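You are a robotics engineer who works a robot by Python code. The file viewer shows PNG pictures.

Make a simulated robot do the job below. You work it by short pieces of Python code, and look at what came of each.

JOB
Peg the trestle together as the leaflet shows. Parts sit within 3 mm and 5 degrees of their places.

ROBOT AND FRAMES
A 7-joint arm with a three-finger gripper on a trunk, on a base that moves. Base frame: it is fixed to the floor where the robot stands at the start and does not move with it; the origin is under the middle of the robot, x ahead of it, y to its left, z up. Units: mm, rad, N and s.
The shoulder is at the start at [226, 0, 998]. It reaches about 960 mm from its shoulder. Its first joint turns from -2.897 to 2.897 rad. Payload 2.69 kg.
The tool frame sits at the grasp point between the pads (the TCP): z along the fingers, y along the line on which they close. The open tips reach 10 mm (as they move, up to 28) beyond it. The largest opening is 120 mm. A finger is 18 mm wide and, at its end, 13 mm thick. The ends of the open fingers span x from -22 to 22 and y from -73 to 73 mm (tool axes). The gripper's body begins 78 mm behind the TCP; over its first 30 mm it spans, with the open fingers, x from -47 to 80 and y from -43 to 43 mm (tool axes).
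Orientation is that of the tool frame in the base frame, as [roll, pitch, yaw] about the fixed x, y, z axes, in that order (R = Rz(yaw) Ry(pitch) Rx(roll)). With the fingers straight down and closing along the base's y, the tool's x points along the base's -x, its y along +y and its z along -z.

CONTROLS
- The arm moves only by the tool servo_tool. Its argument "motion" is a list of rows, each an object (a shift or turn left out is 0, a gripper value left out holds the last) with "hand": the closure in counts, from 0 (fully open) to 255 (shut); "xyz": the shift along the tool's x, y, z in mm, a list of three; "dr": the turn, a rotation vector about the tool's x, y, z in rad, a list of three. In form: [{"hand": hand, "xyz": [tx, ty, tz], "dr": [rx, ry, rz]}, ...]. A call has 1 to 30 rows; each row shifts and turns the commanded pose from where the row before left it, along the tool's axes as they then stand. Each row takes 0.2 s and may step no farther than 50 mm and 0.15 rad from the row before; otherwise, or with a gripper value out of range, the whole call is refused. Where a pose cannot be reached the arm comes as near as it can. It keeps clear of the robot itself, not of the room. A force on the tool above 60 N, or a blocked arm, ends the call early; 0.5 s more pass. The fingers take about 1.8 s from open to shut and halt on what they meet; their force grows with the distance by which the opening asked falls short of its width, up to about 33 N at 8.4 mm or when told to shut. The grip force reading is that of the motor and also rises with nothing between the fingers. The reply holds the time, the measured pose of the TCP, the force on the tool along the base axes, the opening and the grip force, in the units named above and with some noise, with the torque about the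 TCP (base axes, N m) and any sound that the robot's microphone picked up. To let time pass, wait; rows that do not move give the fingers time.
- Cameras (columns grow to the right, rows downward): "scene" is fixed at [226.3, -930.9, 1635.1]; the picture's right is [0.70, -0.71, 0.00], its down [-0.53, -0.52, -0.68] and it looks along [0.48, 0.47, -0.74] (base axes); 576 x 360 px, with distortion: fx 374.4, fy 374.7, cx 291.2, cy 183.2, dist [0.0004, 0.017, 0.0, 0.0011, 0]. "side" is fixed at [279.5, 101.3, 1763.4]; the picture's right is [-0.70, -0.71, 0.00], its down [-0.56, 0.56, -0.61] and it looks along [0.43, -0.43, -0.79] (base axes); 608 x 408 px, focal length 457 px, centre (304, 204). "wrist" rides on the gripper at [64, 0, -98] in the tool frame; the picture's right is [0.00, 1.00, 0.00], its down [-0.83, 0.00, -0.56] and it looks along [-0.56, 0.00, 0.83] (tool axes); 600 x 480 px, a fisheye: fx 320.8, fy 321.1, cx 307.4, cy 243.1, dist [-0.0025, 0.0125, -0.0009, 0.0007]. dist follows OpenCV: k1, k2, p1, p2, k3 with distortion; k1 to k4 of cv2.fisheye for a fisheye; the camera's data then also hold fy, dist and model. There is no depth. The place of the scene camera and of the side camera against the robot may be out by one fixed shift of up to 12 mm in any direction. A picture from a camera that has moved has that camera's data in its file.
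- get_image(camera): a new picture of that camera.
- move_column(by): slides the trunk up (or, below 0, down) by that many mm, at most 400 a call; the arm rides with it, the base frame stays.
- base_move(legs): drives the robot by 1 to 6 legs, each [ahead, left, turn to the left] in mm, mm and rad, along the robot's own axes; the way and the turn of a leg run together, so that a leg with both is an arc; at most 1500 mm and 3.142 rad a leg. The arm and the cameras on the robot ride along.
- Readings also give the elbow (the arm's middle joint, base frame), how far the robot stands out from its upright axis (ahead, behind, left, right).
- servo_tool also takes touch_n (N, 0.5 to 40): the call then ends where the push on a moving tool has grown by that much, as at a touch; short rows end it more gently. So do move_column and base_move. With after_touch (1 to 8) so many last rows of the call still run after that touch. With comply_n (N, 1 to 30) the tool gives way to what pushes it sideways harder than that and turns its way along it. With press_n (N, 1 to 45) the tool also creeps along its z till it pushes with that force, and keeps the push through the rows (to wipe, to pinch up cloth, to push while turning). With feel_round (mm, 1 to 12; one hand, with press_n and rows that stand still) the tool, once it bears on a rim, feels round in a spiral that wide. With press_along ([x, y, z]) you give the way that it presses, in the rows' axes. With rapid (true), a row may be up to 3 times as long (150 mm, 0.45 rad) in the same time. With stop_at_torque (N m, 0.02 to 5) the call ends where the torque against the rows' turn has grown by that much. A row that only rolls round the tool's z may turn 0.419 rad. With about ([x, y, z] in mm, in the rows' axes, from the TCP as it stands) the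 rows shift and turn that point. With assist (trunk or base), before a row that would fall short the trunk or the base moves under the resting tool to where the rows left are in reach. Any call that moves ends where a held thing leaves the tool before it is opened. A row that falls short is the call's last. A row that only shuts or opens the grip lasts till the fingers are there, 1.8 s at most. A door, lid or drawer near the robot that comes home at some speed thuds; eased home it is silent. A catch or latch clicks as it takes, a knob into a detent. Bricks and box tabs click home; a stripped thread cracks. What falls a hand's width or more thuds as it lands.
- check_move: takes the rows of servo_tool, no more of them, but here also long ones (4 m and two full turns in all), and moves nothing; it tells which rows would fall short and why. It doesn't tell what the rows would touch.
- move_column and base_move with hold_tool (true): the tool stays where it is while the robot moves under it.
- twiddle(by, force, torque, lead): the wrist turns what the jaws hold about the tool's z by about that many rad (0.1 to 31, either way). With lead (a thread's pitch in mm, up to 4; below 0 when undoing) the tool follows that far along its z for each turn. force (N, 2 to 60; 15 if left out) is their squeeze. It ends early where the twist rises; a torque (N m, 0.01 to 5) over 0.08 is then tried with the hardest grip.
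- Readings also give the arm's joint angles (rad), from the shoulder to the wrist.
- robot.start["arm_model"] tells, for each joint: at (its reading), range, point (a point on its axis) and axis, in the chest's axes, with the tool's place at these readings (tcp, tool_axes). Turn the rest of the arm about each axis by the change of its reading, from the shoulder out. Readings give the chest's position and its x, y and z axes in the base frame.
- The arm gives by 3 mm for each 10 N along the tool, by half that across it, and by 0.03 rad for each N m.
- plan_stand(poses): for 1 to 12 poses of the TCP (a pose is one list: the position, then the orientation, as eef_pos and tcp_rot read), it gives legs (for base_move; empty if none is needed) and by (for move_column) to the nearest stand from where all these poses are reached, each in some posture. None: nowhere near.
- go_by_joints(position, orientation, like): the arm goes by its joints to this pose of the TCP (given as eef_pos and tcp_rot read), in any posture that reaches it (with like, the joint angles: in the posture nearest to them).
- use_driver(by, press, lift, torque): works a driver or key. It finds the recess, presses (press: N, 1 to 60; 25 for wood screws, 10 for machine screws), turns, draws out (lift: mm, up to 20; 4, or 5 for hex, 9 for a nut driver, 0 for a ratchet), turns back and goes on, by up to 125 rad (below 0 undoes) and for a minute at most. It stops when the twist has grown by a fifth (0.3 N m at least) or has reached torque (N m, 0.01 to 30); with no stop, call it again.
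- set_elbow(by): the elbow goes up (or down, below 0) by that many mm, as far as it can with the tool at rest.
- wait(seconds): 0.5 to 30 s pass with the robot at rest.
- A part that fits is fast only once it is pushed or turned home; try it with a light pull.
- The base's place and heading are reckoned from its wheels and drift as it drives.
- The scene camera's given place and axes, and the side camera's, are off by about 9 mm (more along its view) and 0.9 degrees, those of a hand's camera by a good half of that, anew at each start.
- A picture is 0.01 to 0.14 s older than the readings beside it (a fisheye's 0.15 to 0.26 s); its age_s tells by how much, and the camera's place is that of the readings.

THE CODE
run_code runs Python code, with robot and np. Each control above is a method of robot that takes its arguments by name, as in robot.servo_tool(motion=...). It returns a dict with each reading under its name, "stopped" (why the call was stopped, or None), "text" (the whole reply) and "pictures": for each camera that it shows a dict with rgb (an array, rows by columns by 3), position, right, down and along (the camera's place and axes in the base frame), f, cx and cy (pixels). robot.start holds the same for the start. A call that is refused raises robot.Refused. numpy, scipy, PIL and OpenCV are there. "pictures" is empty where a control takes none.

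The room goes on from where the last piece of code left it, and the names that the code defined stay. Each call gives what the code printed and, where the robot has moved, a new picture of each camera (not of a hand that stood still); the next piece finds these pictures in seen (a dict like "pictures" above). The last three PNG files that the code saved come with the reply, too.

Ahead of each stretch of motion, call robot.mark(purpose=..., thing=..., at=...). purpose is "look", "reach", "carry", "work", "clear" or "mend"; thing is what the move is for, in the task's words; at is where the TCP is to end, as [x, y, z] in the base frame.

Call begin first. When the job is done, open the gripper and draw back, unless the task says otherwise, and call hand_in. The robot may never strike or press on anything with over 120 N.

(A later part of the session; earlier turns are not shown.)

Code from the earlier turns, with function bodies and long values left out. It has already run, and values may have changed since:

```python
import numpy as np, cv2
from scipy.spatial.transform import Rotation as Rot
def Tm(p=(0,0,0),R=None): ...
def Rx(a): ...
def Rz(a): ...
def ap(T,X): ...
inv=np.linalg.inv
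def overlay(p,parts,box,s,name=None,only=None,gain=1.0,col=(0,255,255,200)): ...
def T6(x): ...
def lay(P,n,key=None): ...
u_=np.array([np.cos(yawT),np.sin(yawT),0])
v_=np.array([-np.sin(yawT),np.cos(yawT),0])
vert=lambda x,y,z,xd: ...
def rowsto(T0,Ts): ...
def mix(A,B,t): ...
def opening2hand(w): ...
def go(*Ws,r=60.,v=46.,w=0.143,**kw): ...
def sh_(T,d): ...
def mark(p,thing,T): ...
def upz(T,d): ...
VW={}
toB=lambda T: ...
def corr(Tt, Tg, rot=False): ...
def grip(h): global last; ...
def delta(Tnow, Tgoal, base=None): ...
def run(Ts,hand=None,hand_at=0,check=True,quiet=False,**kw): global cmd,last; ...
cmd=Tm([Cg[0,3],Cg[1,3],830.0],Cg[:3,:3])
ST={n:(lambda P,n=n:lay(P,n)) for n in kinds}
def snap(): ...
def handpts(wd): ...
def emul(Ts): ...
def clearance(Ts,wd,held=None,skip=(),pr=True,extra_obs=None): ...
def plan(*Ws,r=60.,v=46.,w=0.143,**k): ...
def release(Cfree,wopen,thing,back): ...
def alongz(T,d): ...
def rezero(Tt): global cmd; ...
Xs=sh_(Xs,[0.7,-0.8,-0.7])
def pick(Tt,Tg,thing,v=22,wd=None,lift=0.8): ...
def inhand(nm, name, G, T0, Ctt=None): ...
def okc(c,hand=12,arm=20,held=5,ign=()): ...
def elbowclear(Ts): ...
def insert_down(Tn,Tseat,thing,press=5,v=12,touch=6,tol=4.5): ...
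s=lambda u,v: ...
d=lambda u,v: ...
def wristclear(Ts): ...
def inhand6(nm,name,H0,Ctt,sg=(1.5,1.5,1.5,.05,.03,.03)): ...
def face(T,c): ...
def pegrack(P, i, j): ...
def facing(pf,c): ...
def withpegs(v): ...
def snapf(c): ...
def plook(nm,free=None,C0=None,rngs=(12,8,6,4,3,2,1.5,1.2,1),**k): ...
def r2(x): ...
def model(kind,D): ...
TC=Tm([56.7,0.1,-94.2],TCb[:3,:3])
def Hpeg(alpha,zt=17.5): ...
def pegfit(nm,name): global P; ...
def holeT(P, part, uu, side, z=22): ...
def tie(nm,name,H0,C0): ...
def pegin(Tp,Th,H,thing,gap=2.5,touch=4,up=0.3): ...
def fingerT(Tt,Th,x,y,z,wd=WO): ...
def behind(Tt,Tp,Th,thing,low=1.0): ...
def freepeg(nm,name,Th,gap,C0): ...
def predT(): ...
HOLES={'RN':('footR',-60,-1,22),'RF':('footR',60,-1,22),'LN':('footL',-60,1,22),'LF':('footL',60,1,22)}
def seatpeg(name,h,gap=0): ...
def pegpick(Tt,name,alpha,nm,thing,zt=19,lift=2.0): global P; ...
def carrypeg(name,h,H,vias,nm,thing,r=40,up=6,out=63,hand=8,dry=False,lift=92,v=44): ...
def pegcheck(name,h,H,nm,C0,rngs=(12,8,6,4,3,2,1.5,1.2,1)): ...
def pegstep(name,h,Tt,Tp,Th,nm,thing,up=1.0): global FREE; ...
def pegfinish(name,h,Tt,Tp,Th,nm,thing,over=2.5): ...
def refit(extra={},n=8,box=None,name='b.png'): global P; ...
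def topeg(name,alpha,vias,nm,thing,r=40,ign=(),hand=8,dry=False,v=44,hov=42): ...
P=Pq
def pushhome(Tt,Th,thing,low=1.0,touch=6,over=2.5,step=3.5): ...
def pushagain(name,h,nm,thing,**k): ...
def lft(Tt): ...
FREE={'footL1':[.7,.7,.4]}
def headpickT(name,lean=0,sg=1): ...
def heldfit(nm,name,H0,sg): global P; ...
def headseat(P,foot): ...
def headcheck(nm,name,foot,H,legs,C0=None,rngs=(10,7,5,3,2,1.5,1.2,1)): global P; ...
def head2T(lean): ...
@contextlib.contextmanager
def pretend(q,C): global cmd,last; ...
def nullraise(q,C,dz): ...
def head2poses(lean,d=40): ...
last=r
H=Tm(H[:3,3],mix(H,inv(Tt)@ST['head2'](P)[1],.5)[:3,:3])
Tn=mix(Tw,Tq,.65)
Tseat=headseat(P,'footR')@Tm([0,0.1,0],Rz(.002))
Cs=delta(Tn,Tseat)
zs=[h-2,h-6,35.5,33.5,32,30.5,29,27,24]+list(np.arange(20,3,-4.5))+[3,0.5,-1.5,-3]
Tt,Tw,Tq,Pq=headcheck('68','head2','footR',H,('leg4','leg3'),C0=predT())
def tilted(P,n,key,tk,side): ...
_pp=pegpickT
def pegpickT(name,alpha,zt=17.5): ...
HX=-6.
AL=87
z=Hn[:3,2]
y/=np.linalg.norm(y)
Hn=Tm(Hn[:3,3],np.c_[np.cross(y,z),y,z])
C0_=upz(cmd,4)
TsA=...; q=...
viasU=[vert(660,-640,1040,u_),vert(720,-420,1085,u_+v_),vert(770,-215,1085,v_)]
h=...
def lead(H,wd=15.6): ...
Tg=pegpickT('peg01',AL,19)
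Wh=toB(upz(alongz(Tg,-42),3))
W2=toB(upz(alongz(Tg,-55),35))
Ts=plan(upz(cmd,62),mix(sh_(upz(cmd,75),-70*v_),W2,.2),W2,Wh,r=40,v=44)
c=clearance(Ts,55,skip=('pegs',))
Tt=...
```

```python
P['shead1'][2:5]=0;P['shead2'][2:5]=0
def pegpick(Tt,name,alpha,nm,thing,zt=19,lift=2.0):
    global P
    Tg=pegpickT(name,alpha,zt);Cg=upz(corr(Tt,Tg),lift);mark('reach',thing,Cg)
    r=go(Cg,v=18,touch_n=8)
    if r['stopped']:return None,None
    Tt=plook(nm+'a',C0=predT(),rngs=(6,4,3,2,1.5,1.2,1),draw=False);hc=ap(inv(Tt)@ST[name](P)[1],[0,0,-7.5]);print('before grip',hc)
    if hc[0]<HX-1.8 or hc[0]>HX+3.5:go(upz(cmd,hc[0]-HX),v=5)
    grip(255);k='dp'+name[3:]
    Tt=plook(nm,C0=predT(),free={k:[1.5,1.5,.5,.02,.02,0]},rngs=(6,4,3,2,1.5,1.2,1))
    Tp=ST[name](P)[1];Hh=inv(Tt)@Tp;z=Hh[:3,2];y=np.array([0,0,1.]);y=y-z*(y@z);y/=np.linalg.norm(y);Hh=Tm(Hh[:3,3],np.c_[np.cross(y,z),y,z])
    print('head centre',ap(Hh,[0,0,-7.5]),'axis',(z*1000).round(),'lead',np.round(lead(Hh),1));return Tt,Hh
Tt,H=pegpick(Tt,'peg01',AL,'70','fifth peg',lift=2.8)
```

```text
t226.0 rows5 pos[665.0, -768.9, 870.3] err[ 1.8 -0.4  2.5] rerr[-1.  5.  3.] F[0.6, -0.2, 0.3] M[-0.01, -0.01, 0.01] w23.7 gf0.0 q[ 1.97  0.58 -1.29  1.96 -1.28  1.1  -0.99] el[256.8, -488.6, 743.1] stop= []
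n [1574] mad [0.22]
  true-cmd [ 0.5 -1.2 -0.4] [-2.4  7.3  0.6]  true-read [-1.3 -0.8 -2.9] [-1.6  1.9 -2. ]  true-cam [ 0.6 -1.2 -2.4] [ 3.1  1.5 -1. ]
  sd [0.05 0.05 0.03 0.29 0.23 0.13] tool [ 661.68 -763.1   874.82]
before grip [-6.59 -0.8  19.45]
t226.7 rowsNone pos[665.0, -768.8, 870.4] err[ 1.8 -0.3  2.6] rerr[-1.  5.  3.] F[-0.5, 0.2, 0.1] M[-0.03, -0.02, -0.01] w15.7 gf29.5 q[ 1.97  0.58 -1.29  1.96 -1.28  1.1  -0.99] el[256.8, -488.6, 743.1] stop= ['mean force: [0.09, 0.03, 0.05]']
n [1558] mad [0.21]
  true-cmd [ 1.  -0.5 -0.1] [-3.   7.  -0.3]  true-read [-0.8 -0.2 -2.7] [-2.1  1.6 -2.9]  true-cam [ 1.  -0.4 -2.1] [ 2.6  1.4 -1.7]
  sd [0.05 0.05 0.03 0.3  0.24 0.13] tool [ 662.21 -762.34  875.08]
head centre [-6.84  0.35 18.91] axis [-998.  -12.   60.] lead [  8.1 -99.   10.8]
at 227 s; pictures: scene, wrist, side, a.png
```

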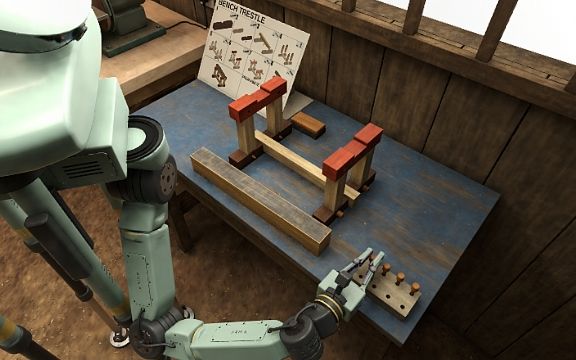

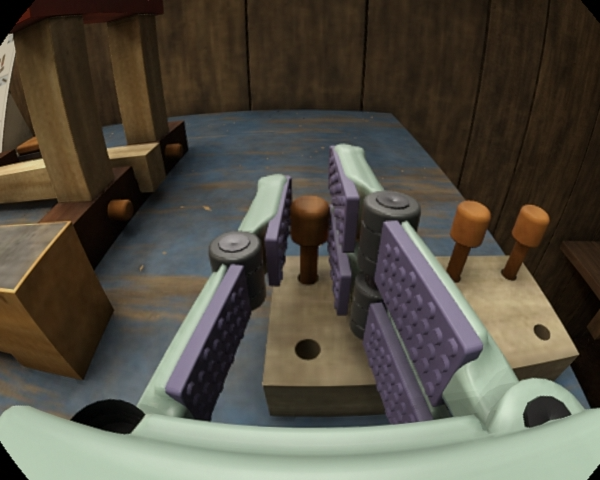

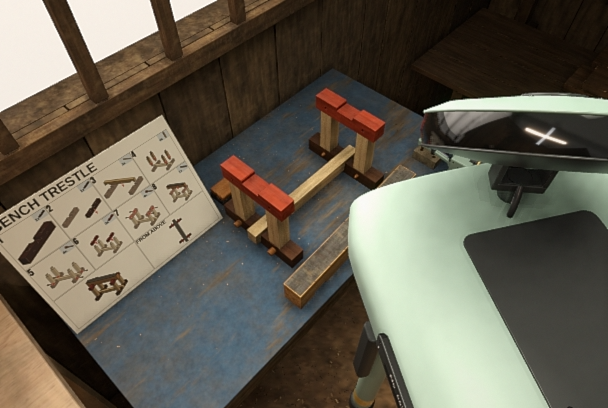

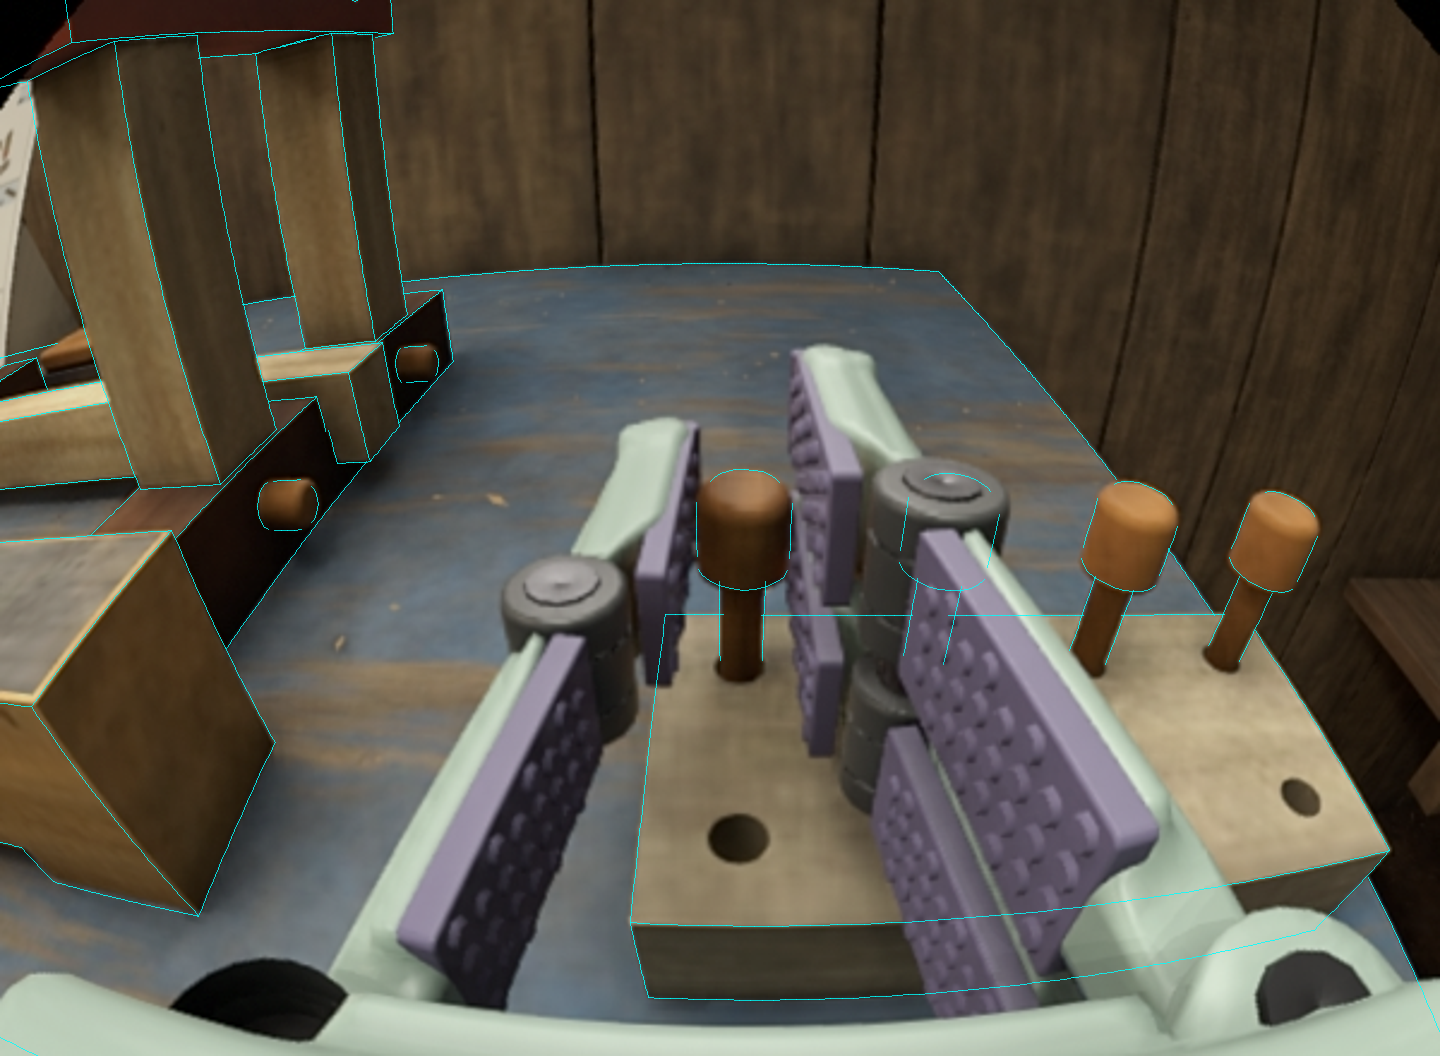

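```python
def carrypeg(name,h,H,vias,nm,thing,r=60,up=1.5,out=62,hand=6.5,dry=False,lift=105,v=44,w2=12):
    Th=holeT(P,*HOLES[h]);Wh=toB(upz(alongz(Th,-out),up)@inv(H));W2=toB(upz(alongz(Th,-out-26),w2)@inv(H))
    Ts=plan(upz(cmd,lift),*[toB(x) for x in vias],W2,Wh,r=r,v=v)
    c=clearance(Ts,16,held=('peg',H),skip=(name,'pegs'));print(elbowclear(Ts),wristclear(Ts))
    print([ap(Xs@t@H,[0,0,52.5]).round(0).tolist() for t in Ts[:4]])
    if not okc(c,hand=hand,ign=('held-rack',)) or dry:return None
    mark('carry',thing,Wh);run(Ts)
    return pegcheck(name,h,H,nm,Xs@cmd@TC)
def pegcheck(name,h,H,nm,C0,rngs=(12,8,6,4,3,2,1.5,1.2,1)):
    key=tie(nm,name,H,C0);fr={key:[.4,.3,.3,.005,.015,0]};fr.update(FREE)
    Tt=plook(nm,C0=C0,free=fr,rngs=rngs);print('slip',P[key]*[1,1,1,1e3,1e3,1e3],{k:(P[k]*([1e3] if k[0]=='t' else [1,1,1,1e3,1e3,1e3] if len(P[k])==6 else 1)).round(1) for k in FREE})
    Tp=ST[name](P)[1];Th=holeT(P,*HOLES[h]);E=inv(Th)@Tp;print('head',E[:3,3],'tip',ap(E,[0,0,52.5]))
    v=VW[nm];overlay(v['cam'](P),v['parts'](P),(240,170,380,350),6,'b.png',gain=1.8)
    return Tt,Tp,Th
FREE={'tR':[.01],'shead2':[.5,.4,.15,.002,.001,.004]}
o=carrypeg('peg01','URN',H,[],'71','peg to near hole of right head')
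if o:Tt,Tp,Th=o
```

```text
rows 20 {'held-rack': (-14.6, 0), 'hand-peg11': (7.8, 0), 'held-table': (14.9, 0), 'held-head2': (15.3, 19), 'held-peg11': (20.7, 0), 'hand-rack': (23.2, 0), 'held-leg4': (23.5, 19)} lim [0.9  0.27 1.22 0.29 1.11 0.23 1.42] qend [ 1.12  1.9  -1.34  1.64 -1.16  1.76  1.58]
(248, 'table', array([ 251., -491.,  752.])) {'wall': (340, 19), 'sill': (336, 19), 'leaflet': (534, 19), 'prop': (534, 19)}
[[680.0, -761.0, 820.0], [680.0, -761.0, 848.0], [680.0, -759.0, 889.0], [681.0, -753.0, 914.0]]
t231.2 rows20 pos[759.6, -690.9, 1007.0] err[1.2 0.7 1.8] rerr[-4.  6. -4.] F[0.1, -0.3, 0.3] M[0.02, -0.03, 0.01] w15.7 gf33.1 q[ 1.1   1.89 -1.34  1.64 -1.17  1.78  1.6 ] el[409.4, -684.0, 1161.3] stop= []
n [1292] mad [0.23]
  true-cmd [ 2.7 -0.1 -0.1] [-6.8  8.8 -0. ]  true-read [ 1.5 -0.8 -1.9] [-2.2  2.7  3.5]  true-cam [ 3.  -0.7 -2.8] [-2.9  3.5  2.2]
  sd [0.18 0.21 0.09 0.63 0.53 0.32] tool [ 757.96 -683.72 1012.51]
slip [-0.04  0.11  0.02 -0.43 -0.73  0.  ] {'tR': array([4.]), 'shead2': array([ 0.3, -0.1,  0. ,  0.9,  0.3, -2.7])}
head [  1.9   -0.82 -62.97] tip [  1.87  -0.62 -10.47]
at 231 s; pictures: scene, wrist, side, a.png, b.png
```

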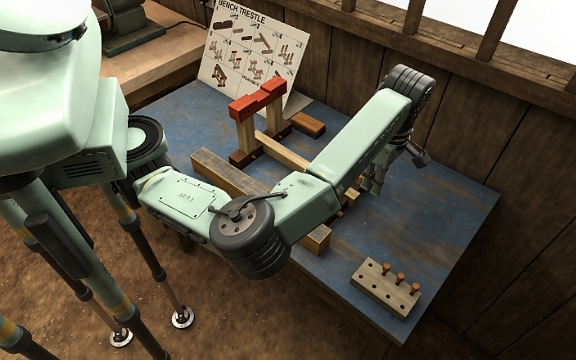

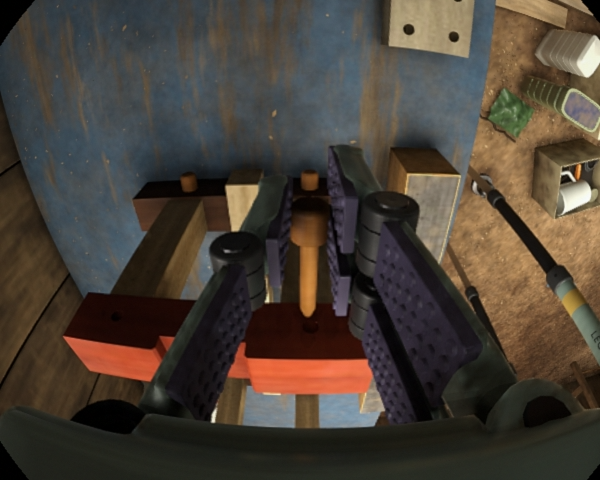

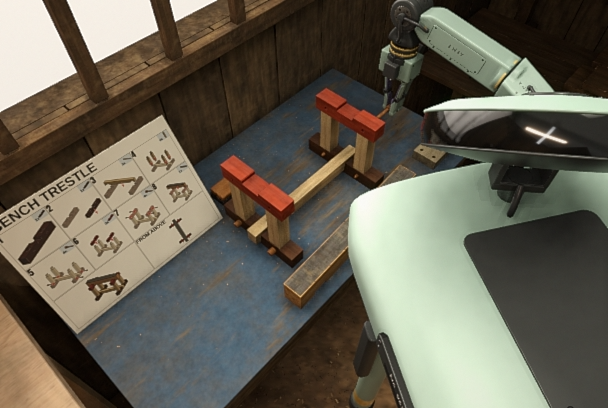

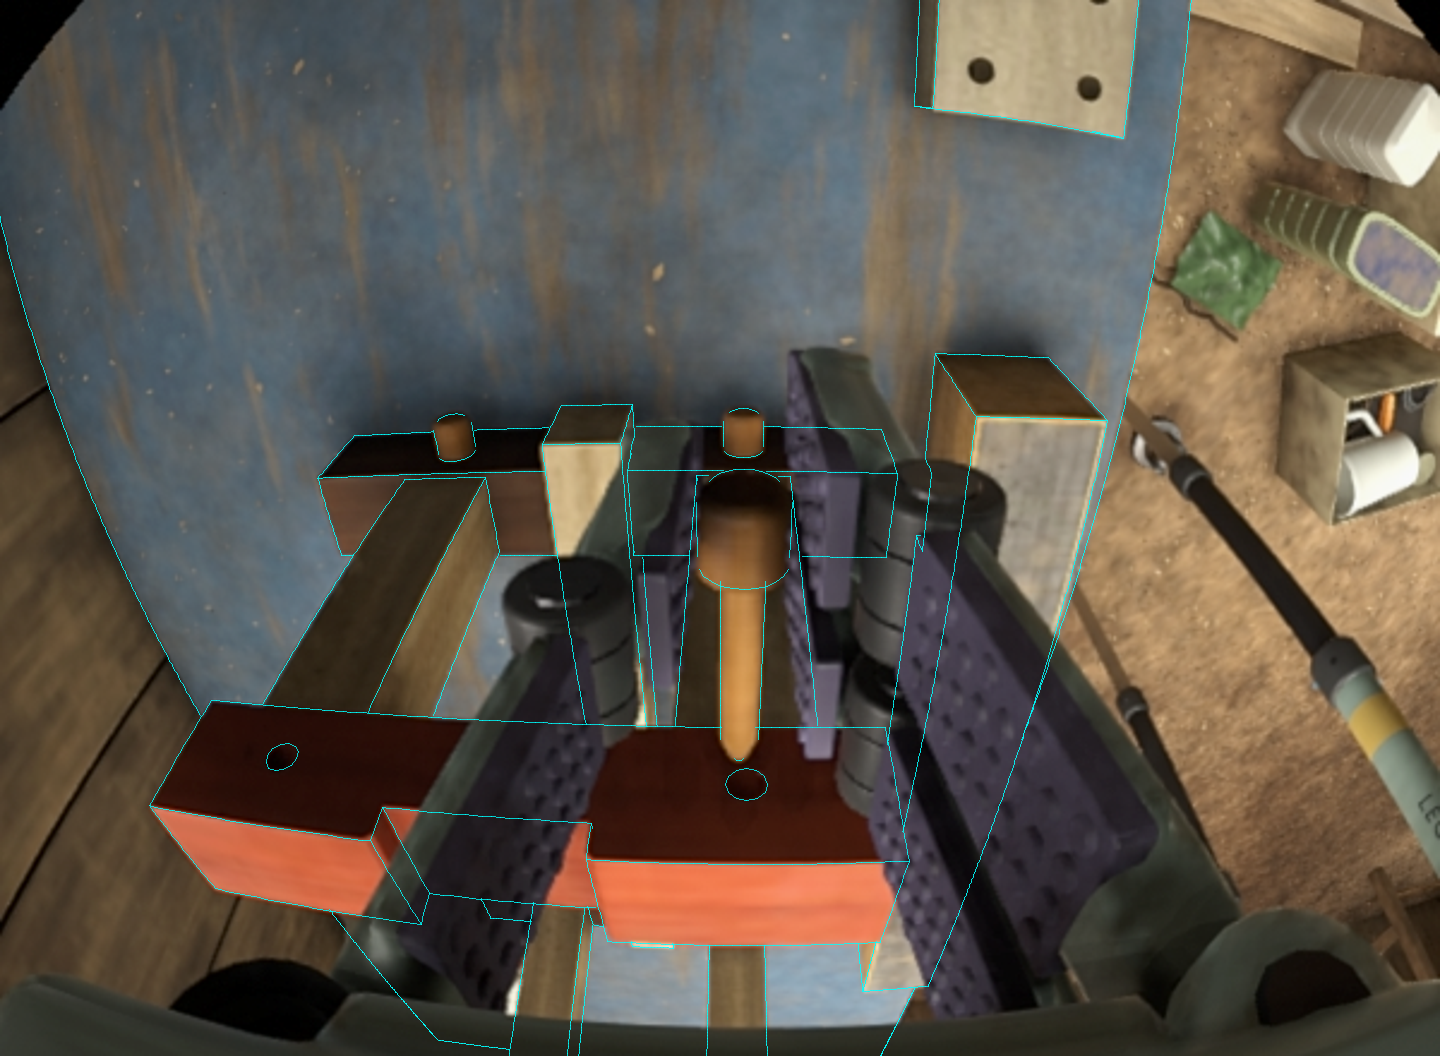

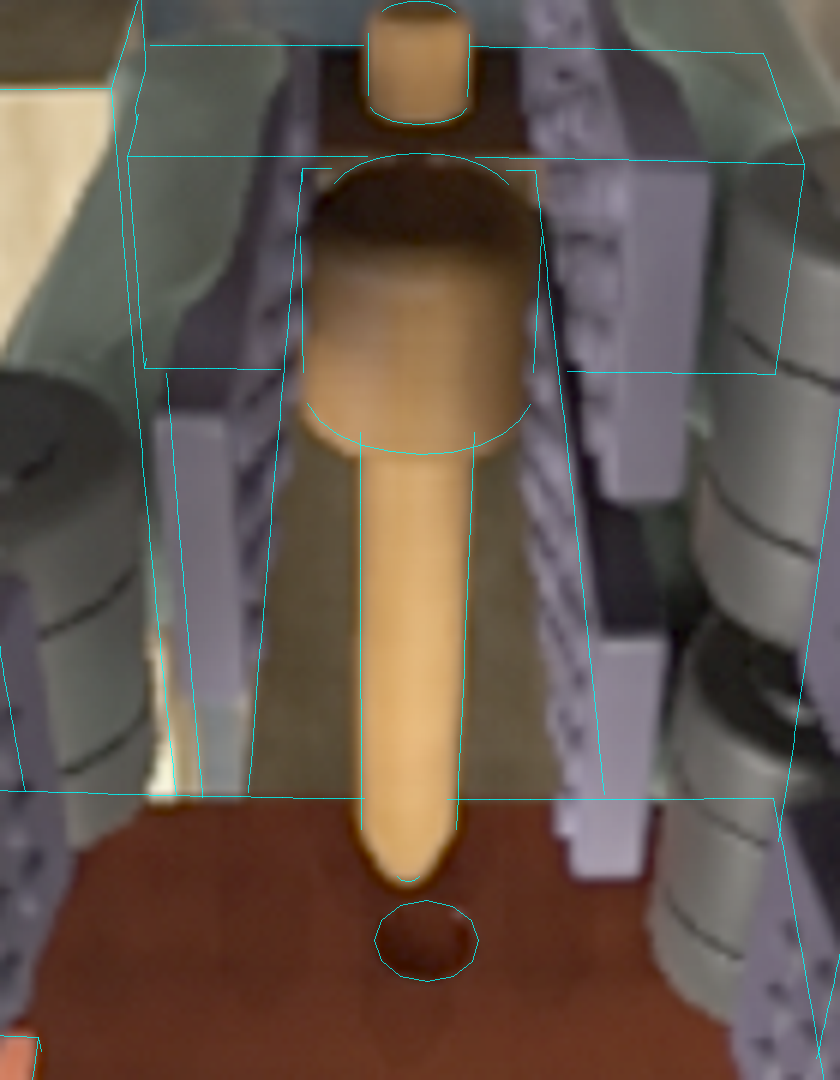

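```python
def pegto(name,h,Tt,Tp,Th,tip,nm,thing,up=0.2,step=4.,touch=2.8,gain=1.):
    H=inv(Tt)@Tp;E=inv(Th)@Tp;z0=E[2,3];z1=tip-52.5
    Tg=upz(Th,up);Cs=delta(Tp,Tg)
    if abs(Rot.from_matrix(E[:3,:3]).as_rotvec()[:2]).max()<0.008:
        Cs=sh_(cmd,Xs[:3,:3].T@(Tg[:3,3]-(ap(Tp,[0,0,35])-35*Th[:3,2])))
    f=Xs[:3,:3].T@Th[:3,2];n=int(np.ceil((z1-z0-2)/step));zs=[z0+2]+list(np.linspace(z0+2,z1,n+1)[1:])
    mark('work',thing,sh_(Cs,z1*f));r=run([sh_(Cs,z*f) for z in zs],touch_n=touch)
    return pegcheck(name,h,H,nm,predT(),rngs=(8,6,4,3,2,1.5,1.2,1))+(r,)
Tt,Tp,Th,r=pegto('peg01','URN',Tt,Tp,Th,4,'72','peg into near hole of right head',up=0.7)
```

```text
t232.7 rows5 pos[756.9, -677.5, 1007.7] err[ 0.7 -0.4  2.5] rerr[-4.  6. -4.] F[-0.4, -0.3, 0.5] M[0.02, -0.06, 0.02] w16.1 gf33.1 q[ 1.12  1.89 -1.33  1.68 -1.16  1.77  1.63] el[404.8, -685.3, 1158.8] stop= []
n [1299] mad [0.24]
  true-cmd [ 3.3 -0.3 -0.7] [-4.   7.6 -0.9]  true-read [ 2.6  0.1 -3.3] [0.5 1.4 2.6]  true-cam [ 2.7 -1.8 -2.6] [ 1.2  1.7 -1.7]
  sd [0.2  0.18 0.09 0.51 0.57 0.33] tool [ 756.15 -669.46 1011.85]
slip [ 0.06  0.04  0.08  0.01 -2.65  0.  ] {'tR': array([6.]), 'shead2': array([-0.1, -0.7, -0.1,  2.4,  0.8, -0.3])}
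head [  0.81  -0.19 -48.04] tip [ 0.82 -0.15  4.46]
at 233 s; pictures: scene, wrist, side, a.png, b.png
```

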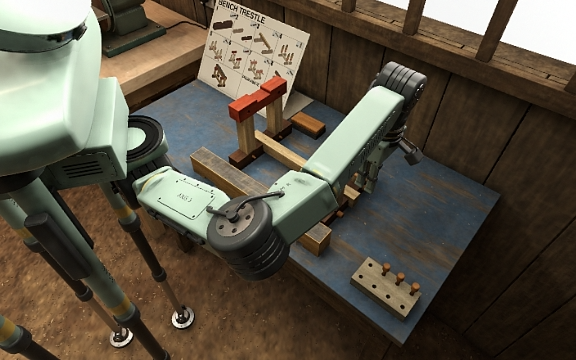

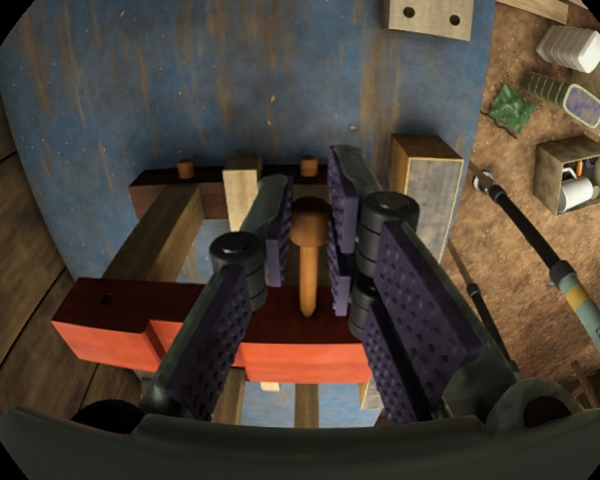

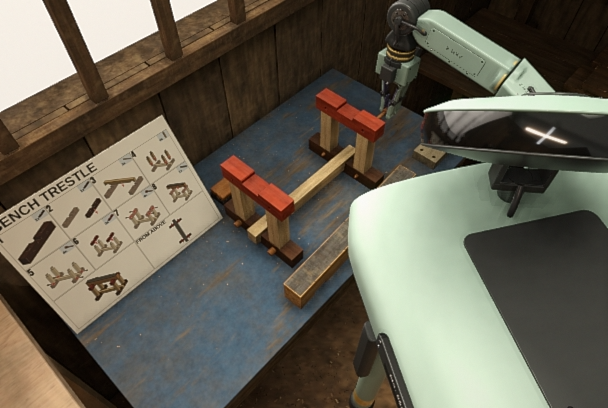

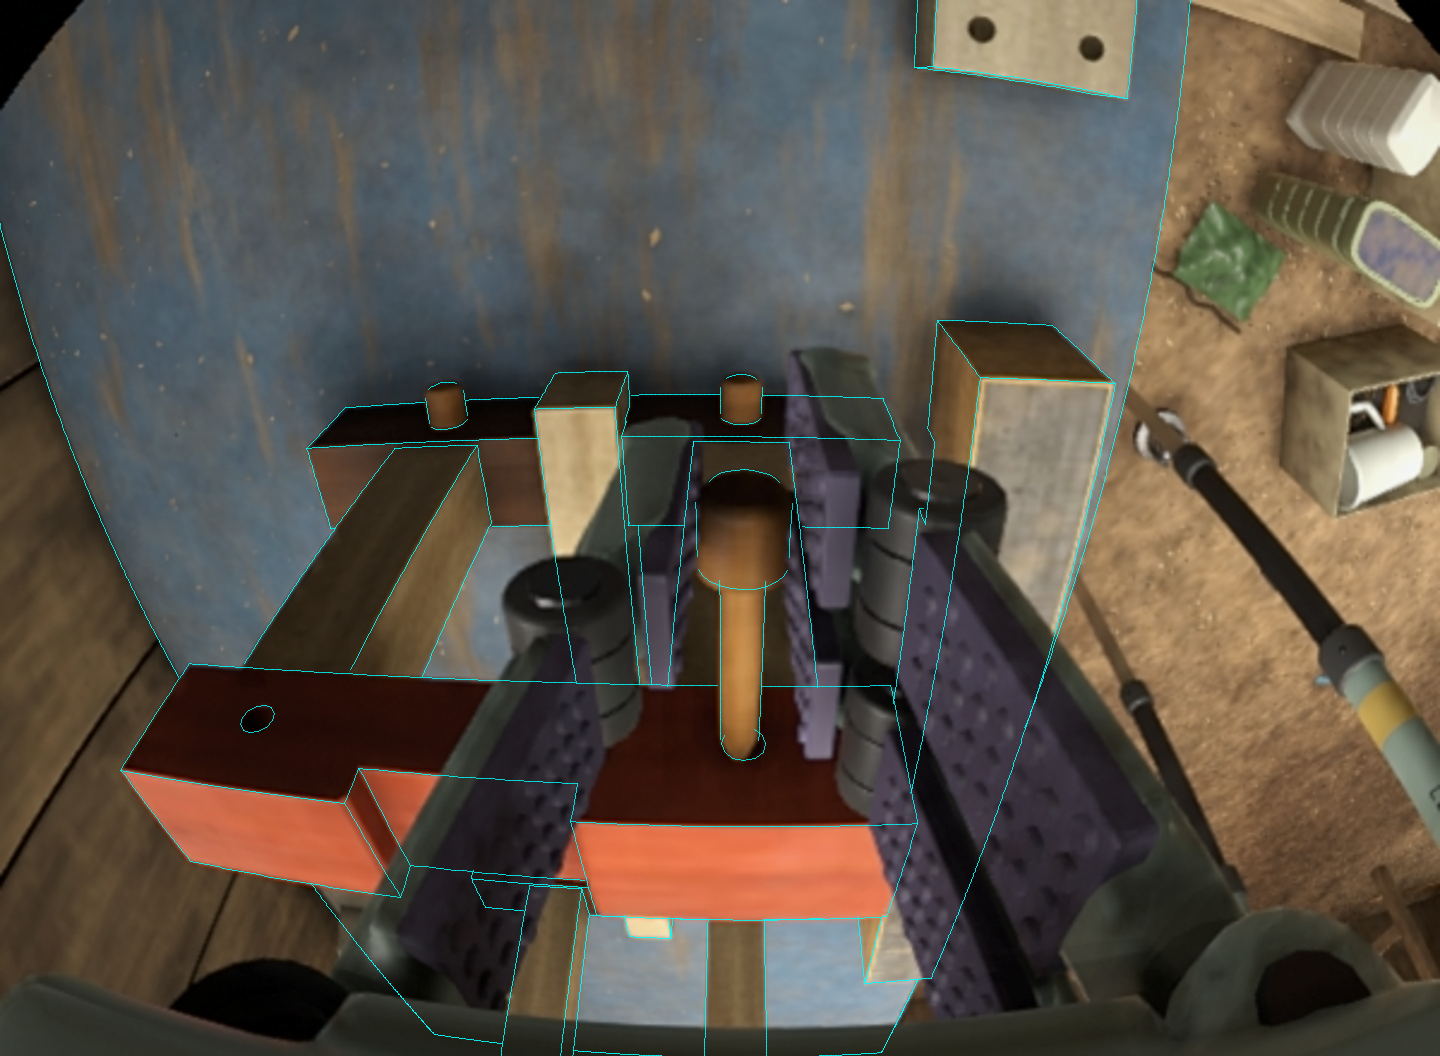

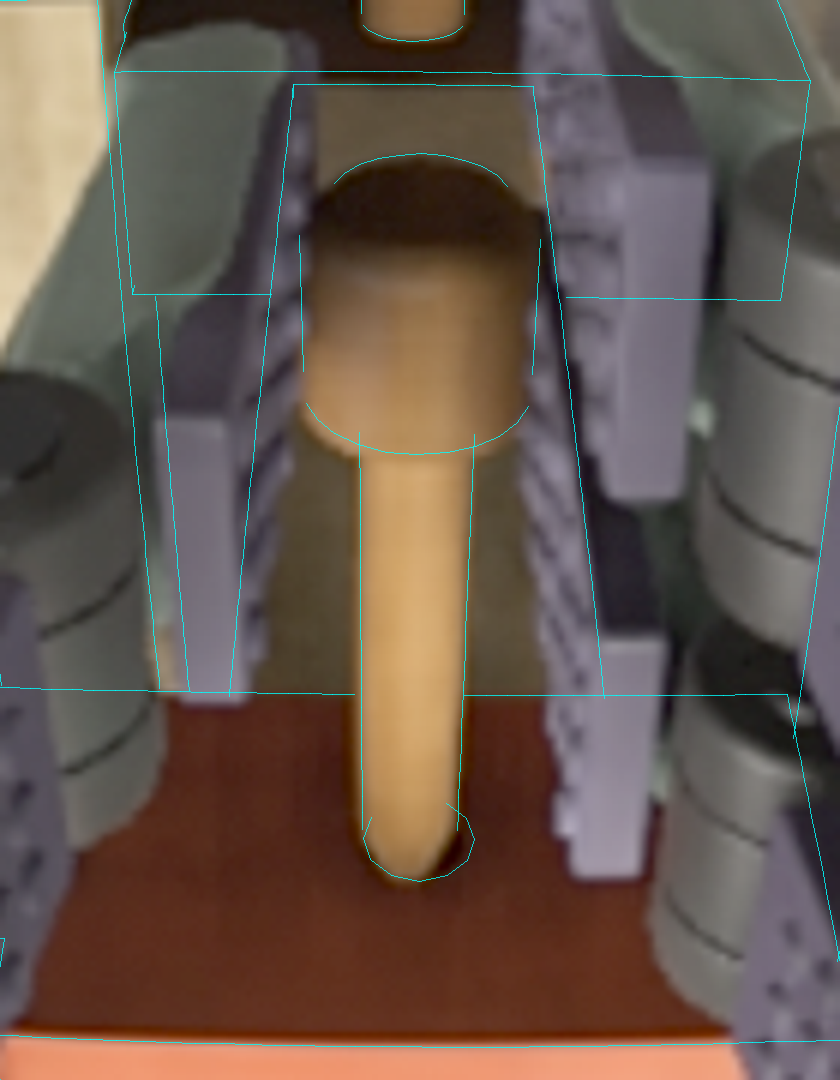

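```python
def headshift(h):
    part=HOLES[h][0];foot={'head2':'footR','head1':'footL'}[part];k={'footR':'footR1','footL':'footL1'}[foot]
    F=lay(P,foot,k)[1];return -HOLES[h][2]*(ap(inv(F)@ST[part](P)[1],[HOLES[h][1],0,18]))[1]
Tt,Tp,Th,r=pegto('peg01','URN',Tt,Tp,Th,22,'73','peg into near hole of right head',up=0.4);print('head shift',headshift('URN'))
if not r['stopped'] and abs(headshift('URN'))<2:
    Tt,Tp,Th,r=pegto('peg01','URN',Tt,Tp,Th,52.5-lead(inv(Tt)@Tp)[0]-2.2,'74','peg into near hole of right head',up=0.4);print('head shift',headshift('URN'))
```

```text
t234.2 rows5 pos[756.9, -659.4, 1007.4] err[1.9 0.2 2.1] rerr[-4.  6. -4.] F[-0.1, -0.5, -0.7] M[-0.08, 0.02, 0.03] w16.1 gf32.7 q[ 1.12  1.9  -1.32  1.73 -1.14  1.76  1.68] el[405.1, -681.2, 1165.6] stop= []
n [1437] mad [0.23]
  true-cmd [ 2.5 -0.1 -0.7] [-7.1  6.5 -0.8]  true-read [ 0.7 -0.3 -2.7] [-2.6  0.4  2.7]  true-cam [ 2.3 -0.7 -2.8] [-1.6  1.  -0.8]
  sd [0.17 0.17 0.08 0.48 0.49 0.31] tool [ 753.99 -651.78 1012.1 ]
slip [ 0.03  0.02  0.03  0.01 -2.76  0.  ] {'tR': array([11.2]), 'shead2': array([ -0.3,   0. ,   0. ,  -2.2,   1.9, -13.6])}
head [  0.24   0.34 -32.97] tip [-0.61  0.02 19.52]
head shift 2.996090582479348
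at 234 s; pictures: scene, wrist, side, a.png, b.png
```

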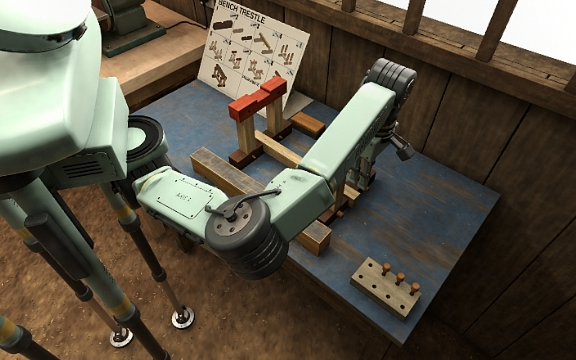

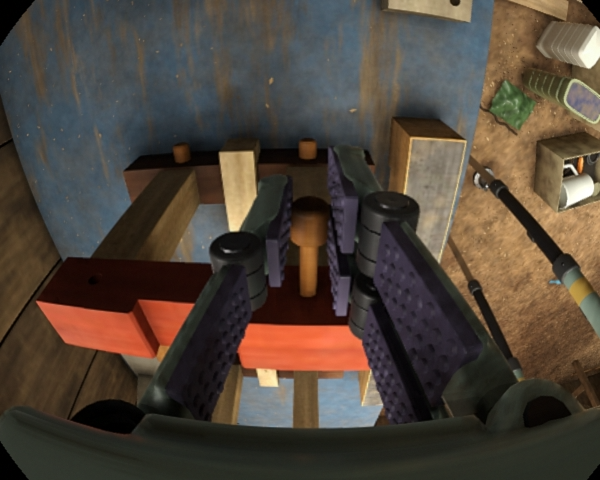

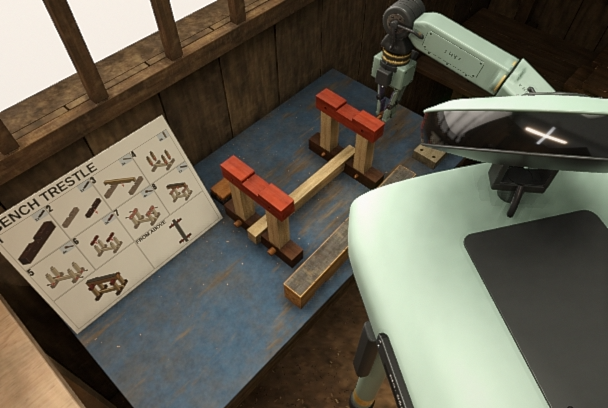

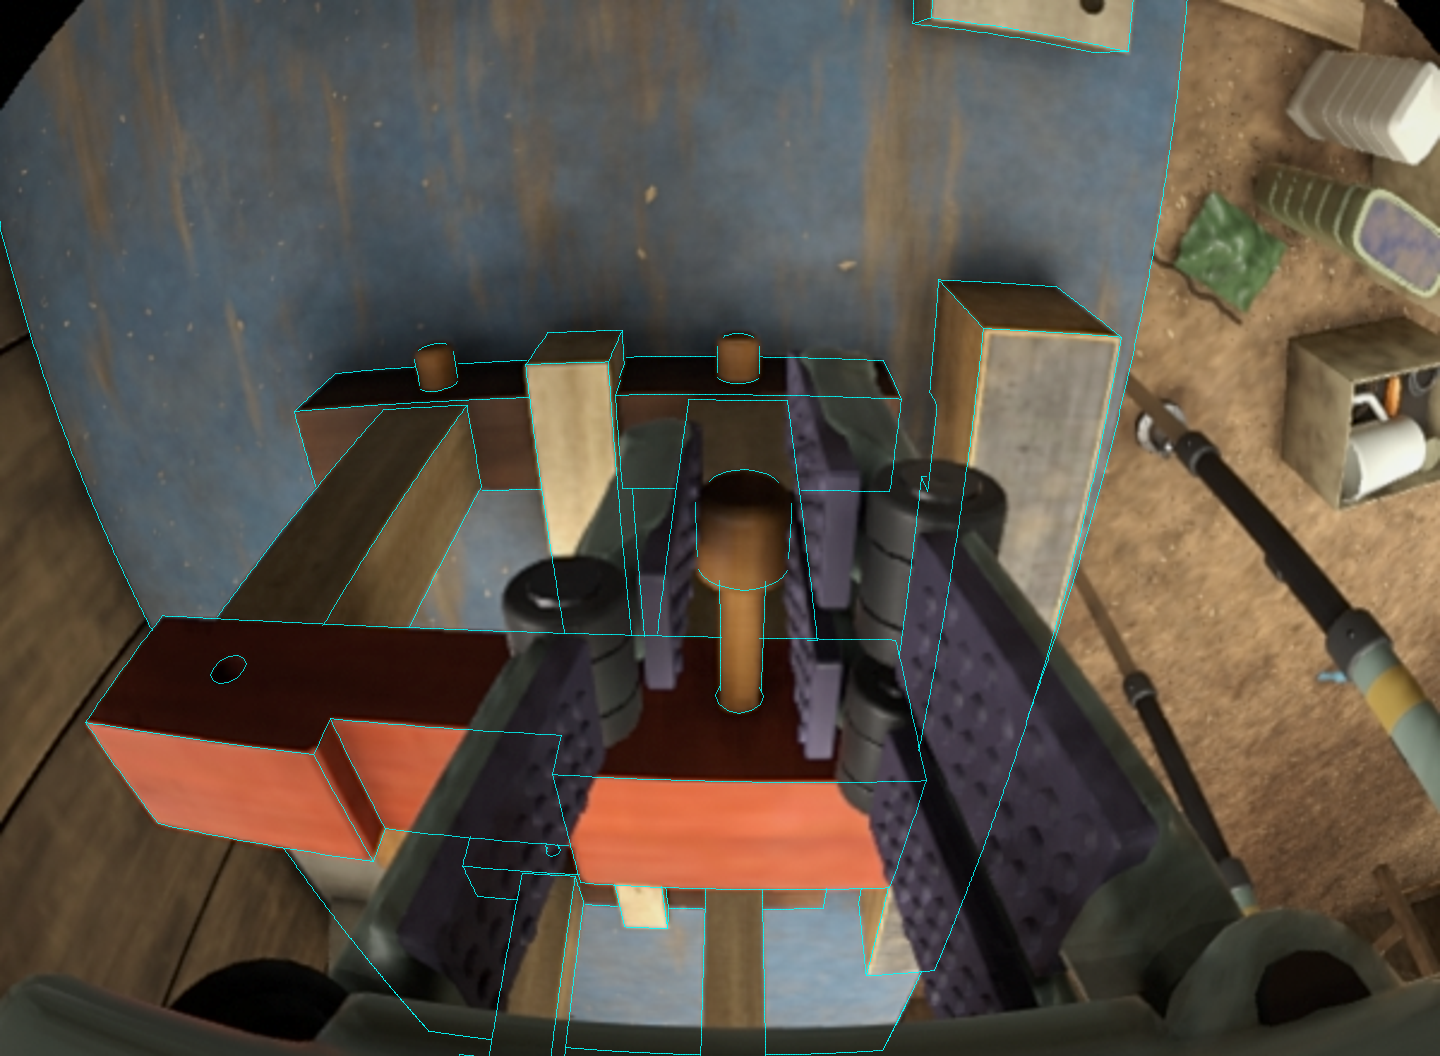

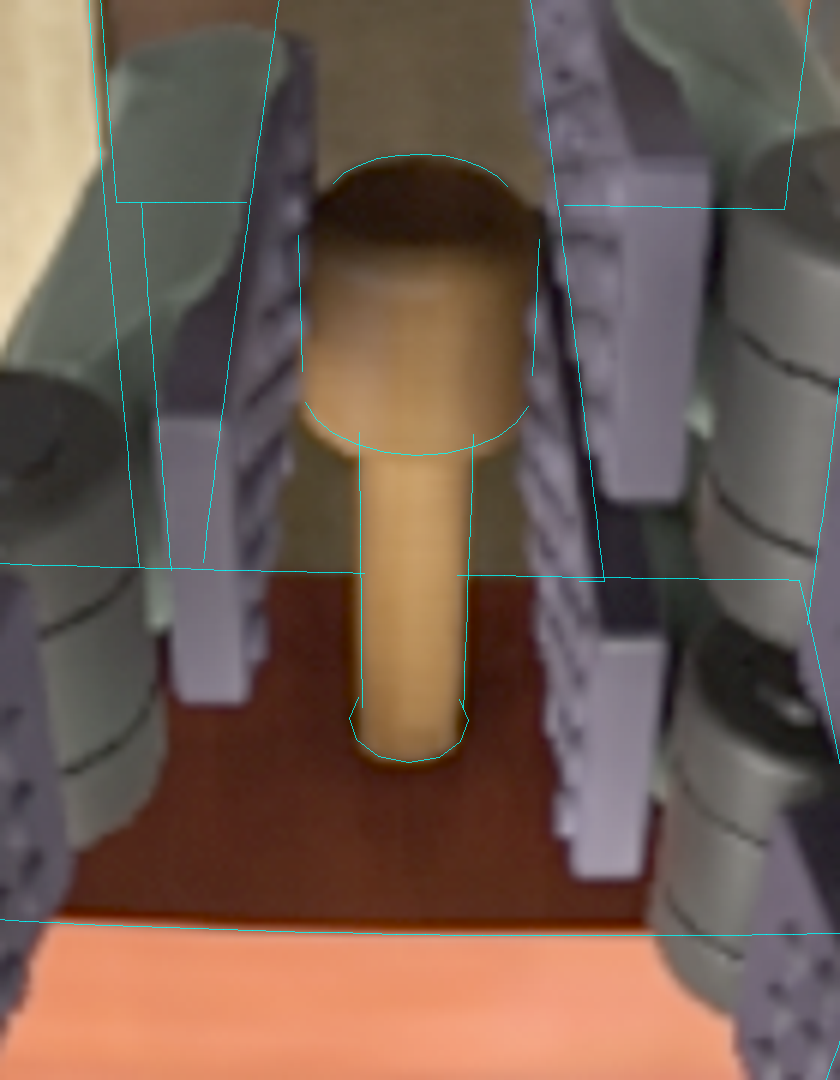

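```python
def pegon(name,h,Tt,Tp,Th,adv,nm,thing,bias=(0,-0.3),step=3.5,touch=2.8):
    H=inv(Tt)@Tp;E=inv(Th)@Tp;z0=E[2,3];s=-z0+min(20,(52.5+z0)/2);e=ap(E,[0,0,s])[:2]-bias
    Rb=Xs[:3,:3].T@Th[:3,:3];f=Rb[:,2]*[1,1,0];f/=np.linalg.norm(f);Cs=sh_(cmd,-Rb[:,:2]@e);print('lateral fix',-e)
    n=int(np.ceil((adv-1)/step));zs=[1]+list(np.linspace(1,adv,n+1)[1:])
    mark('work',thing,sh_(Cs,adv*f));r=run([sh_(Cs,z*f) for z in zs],touch_n=touch)
    o=pegcheck(name,h,H,nm,predT(),rngs=(8,6,4,3,2,1.5,1.2,1));print('head shift',round(headshift(h),1));return o+(r,)
Tt,Tp,Th,r=pegon('peg01','URN',Tt,Tp,Th,9,'74','peg into near hole of right head',bias=(0.1,-0.3))
```

```text
lateral fix [ 0.55 -0.38]
t235.3 rows4 pos[756.6, -650.6, 1007.3] err[ 1.1 -0.   1.6] rerr[-1.  6. -4.] F[-0.3, -0.2, -0.9] M[-0.04, 0.01, -0.01] w16.1 gf32.9 q[ 1.12  1.9  -1.31  1.75 -1.13  1.75  1.7 ] el[402.7, -685.3, 1161.5] stop= []
n [1463] mad [0.23]
  true-cmd [ 2.5 -1.4 -0.8] [-0.8  6.1 -0.4]  true-read [ 1.4 -1.4 -2.4] [ 0.7 -0.2  4.1]  true-cam [ 2.4 -2.9 -3.4] [-0.8  1.4 -2. ]
  sd [0.2  0.17 0.08 0.45 0.57 0.33] tool [ 754.28 -644.04 1012.33]
slip [-0.02  0.02  0.01  0.07  0.24  0.  ] {'tR': array([16.1]), 'shead2': array([-0.1, -0. ,  0. , -4.7,  1.1, -9.5])}
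head [  0.33   0.32 -25.81] tip [-0.31 -0.72 26.67]
head shift 3.7
at 235 s; pictures: scene, wrist, side, a.png, b.png
```

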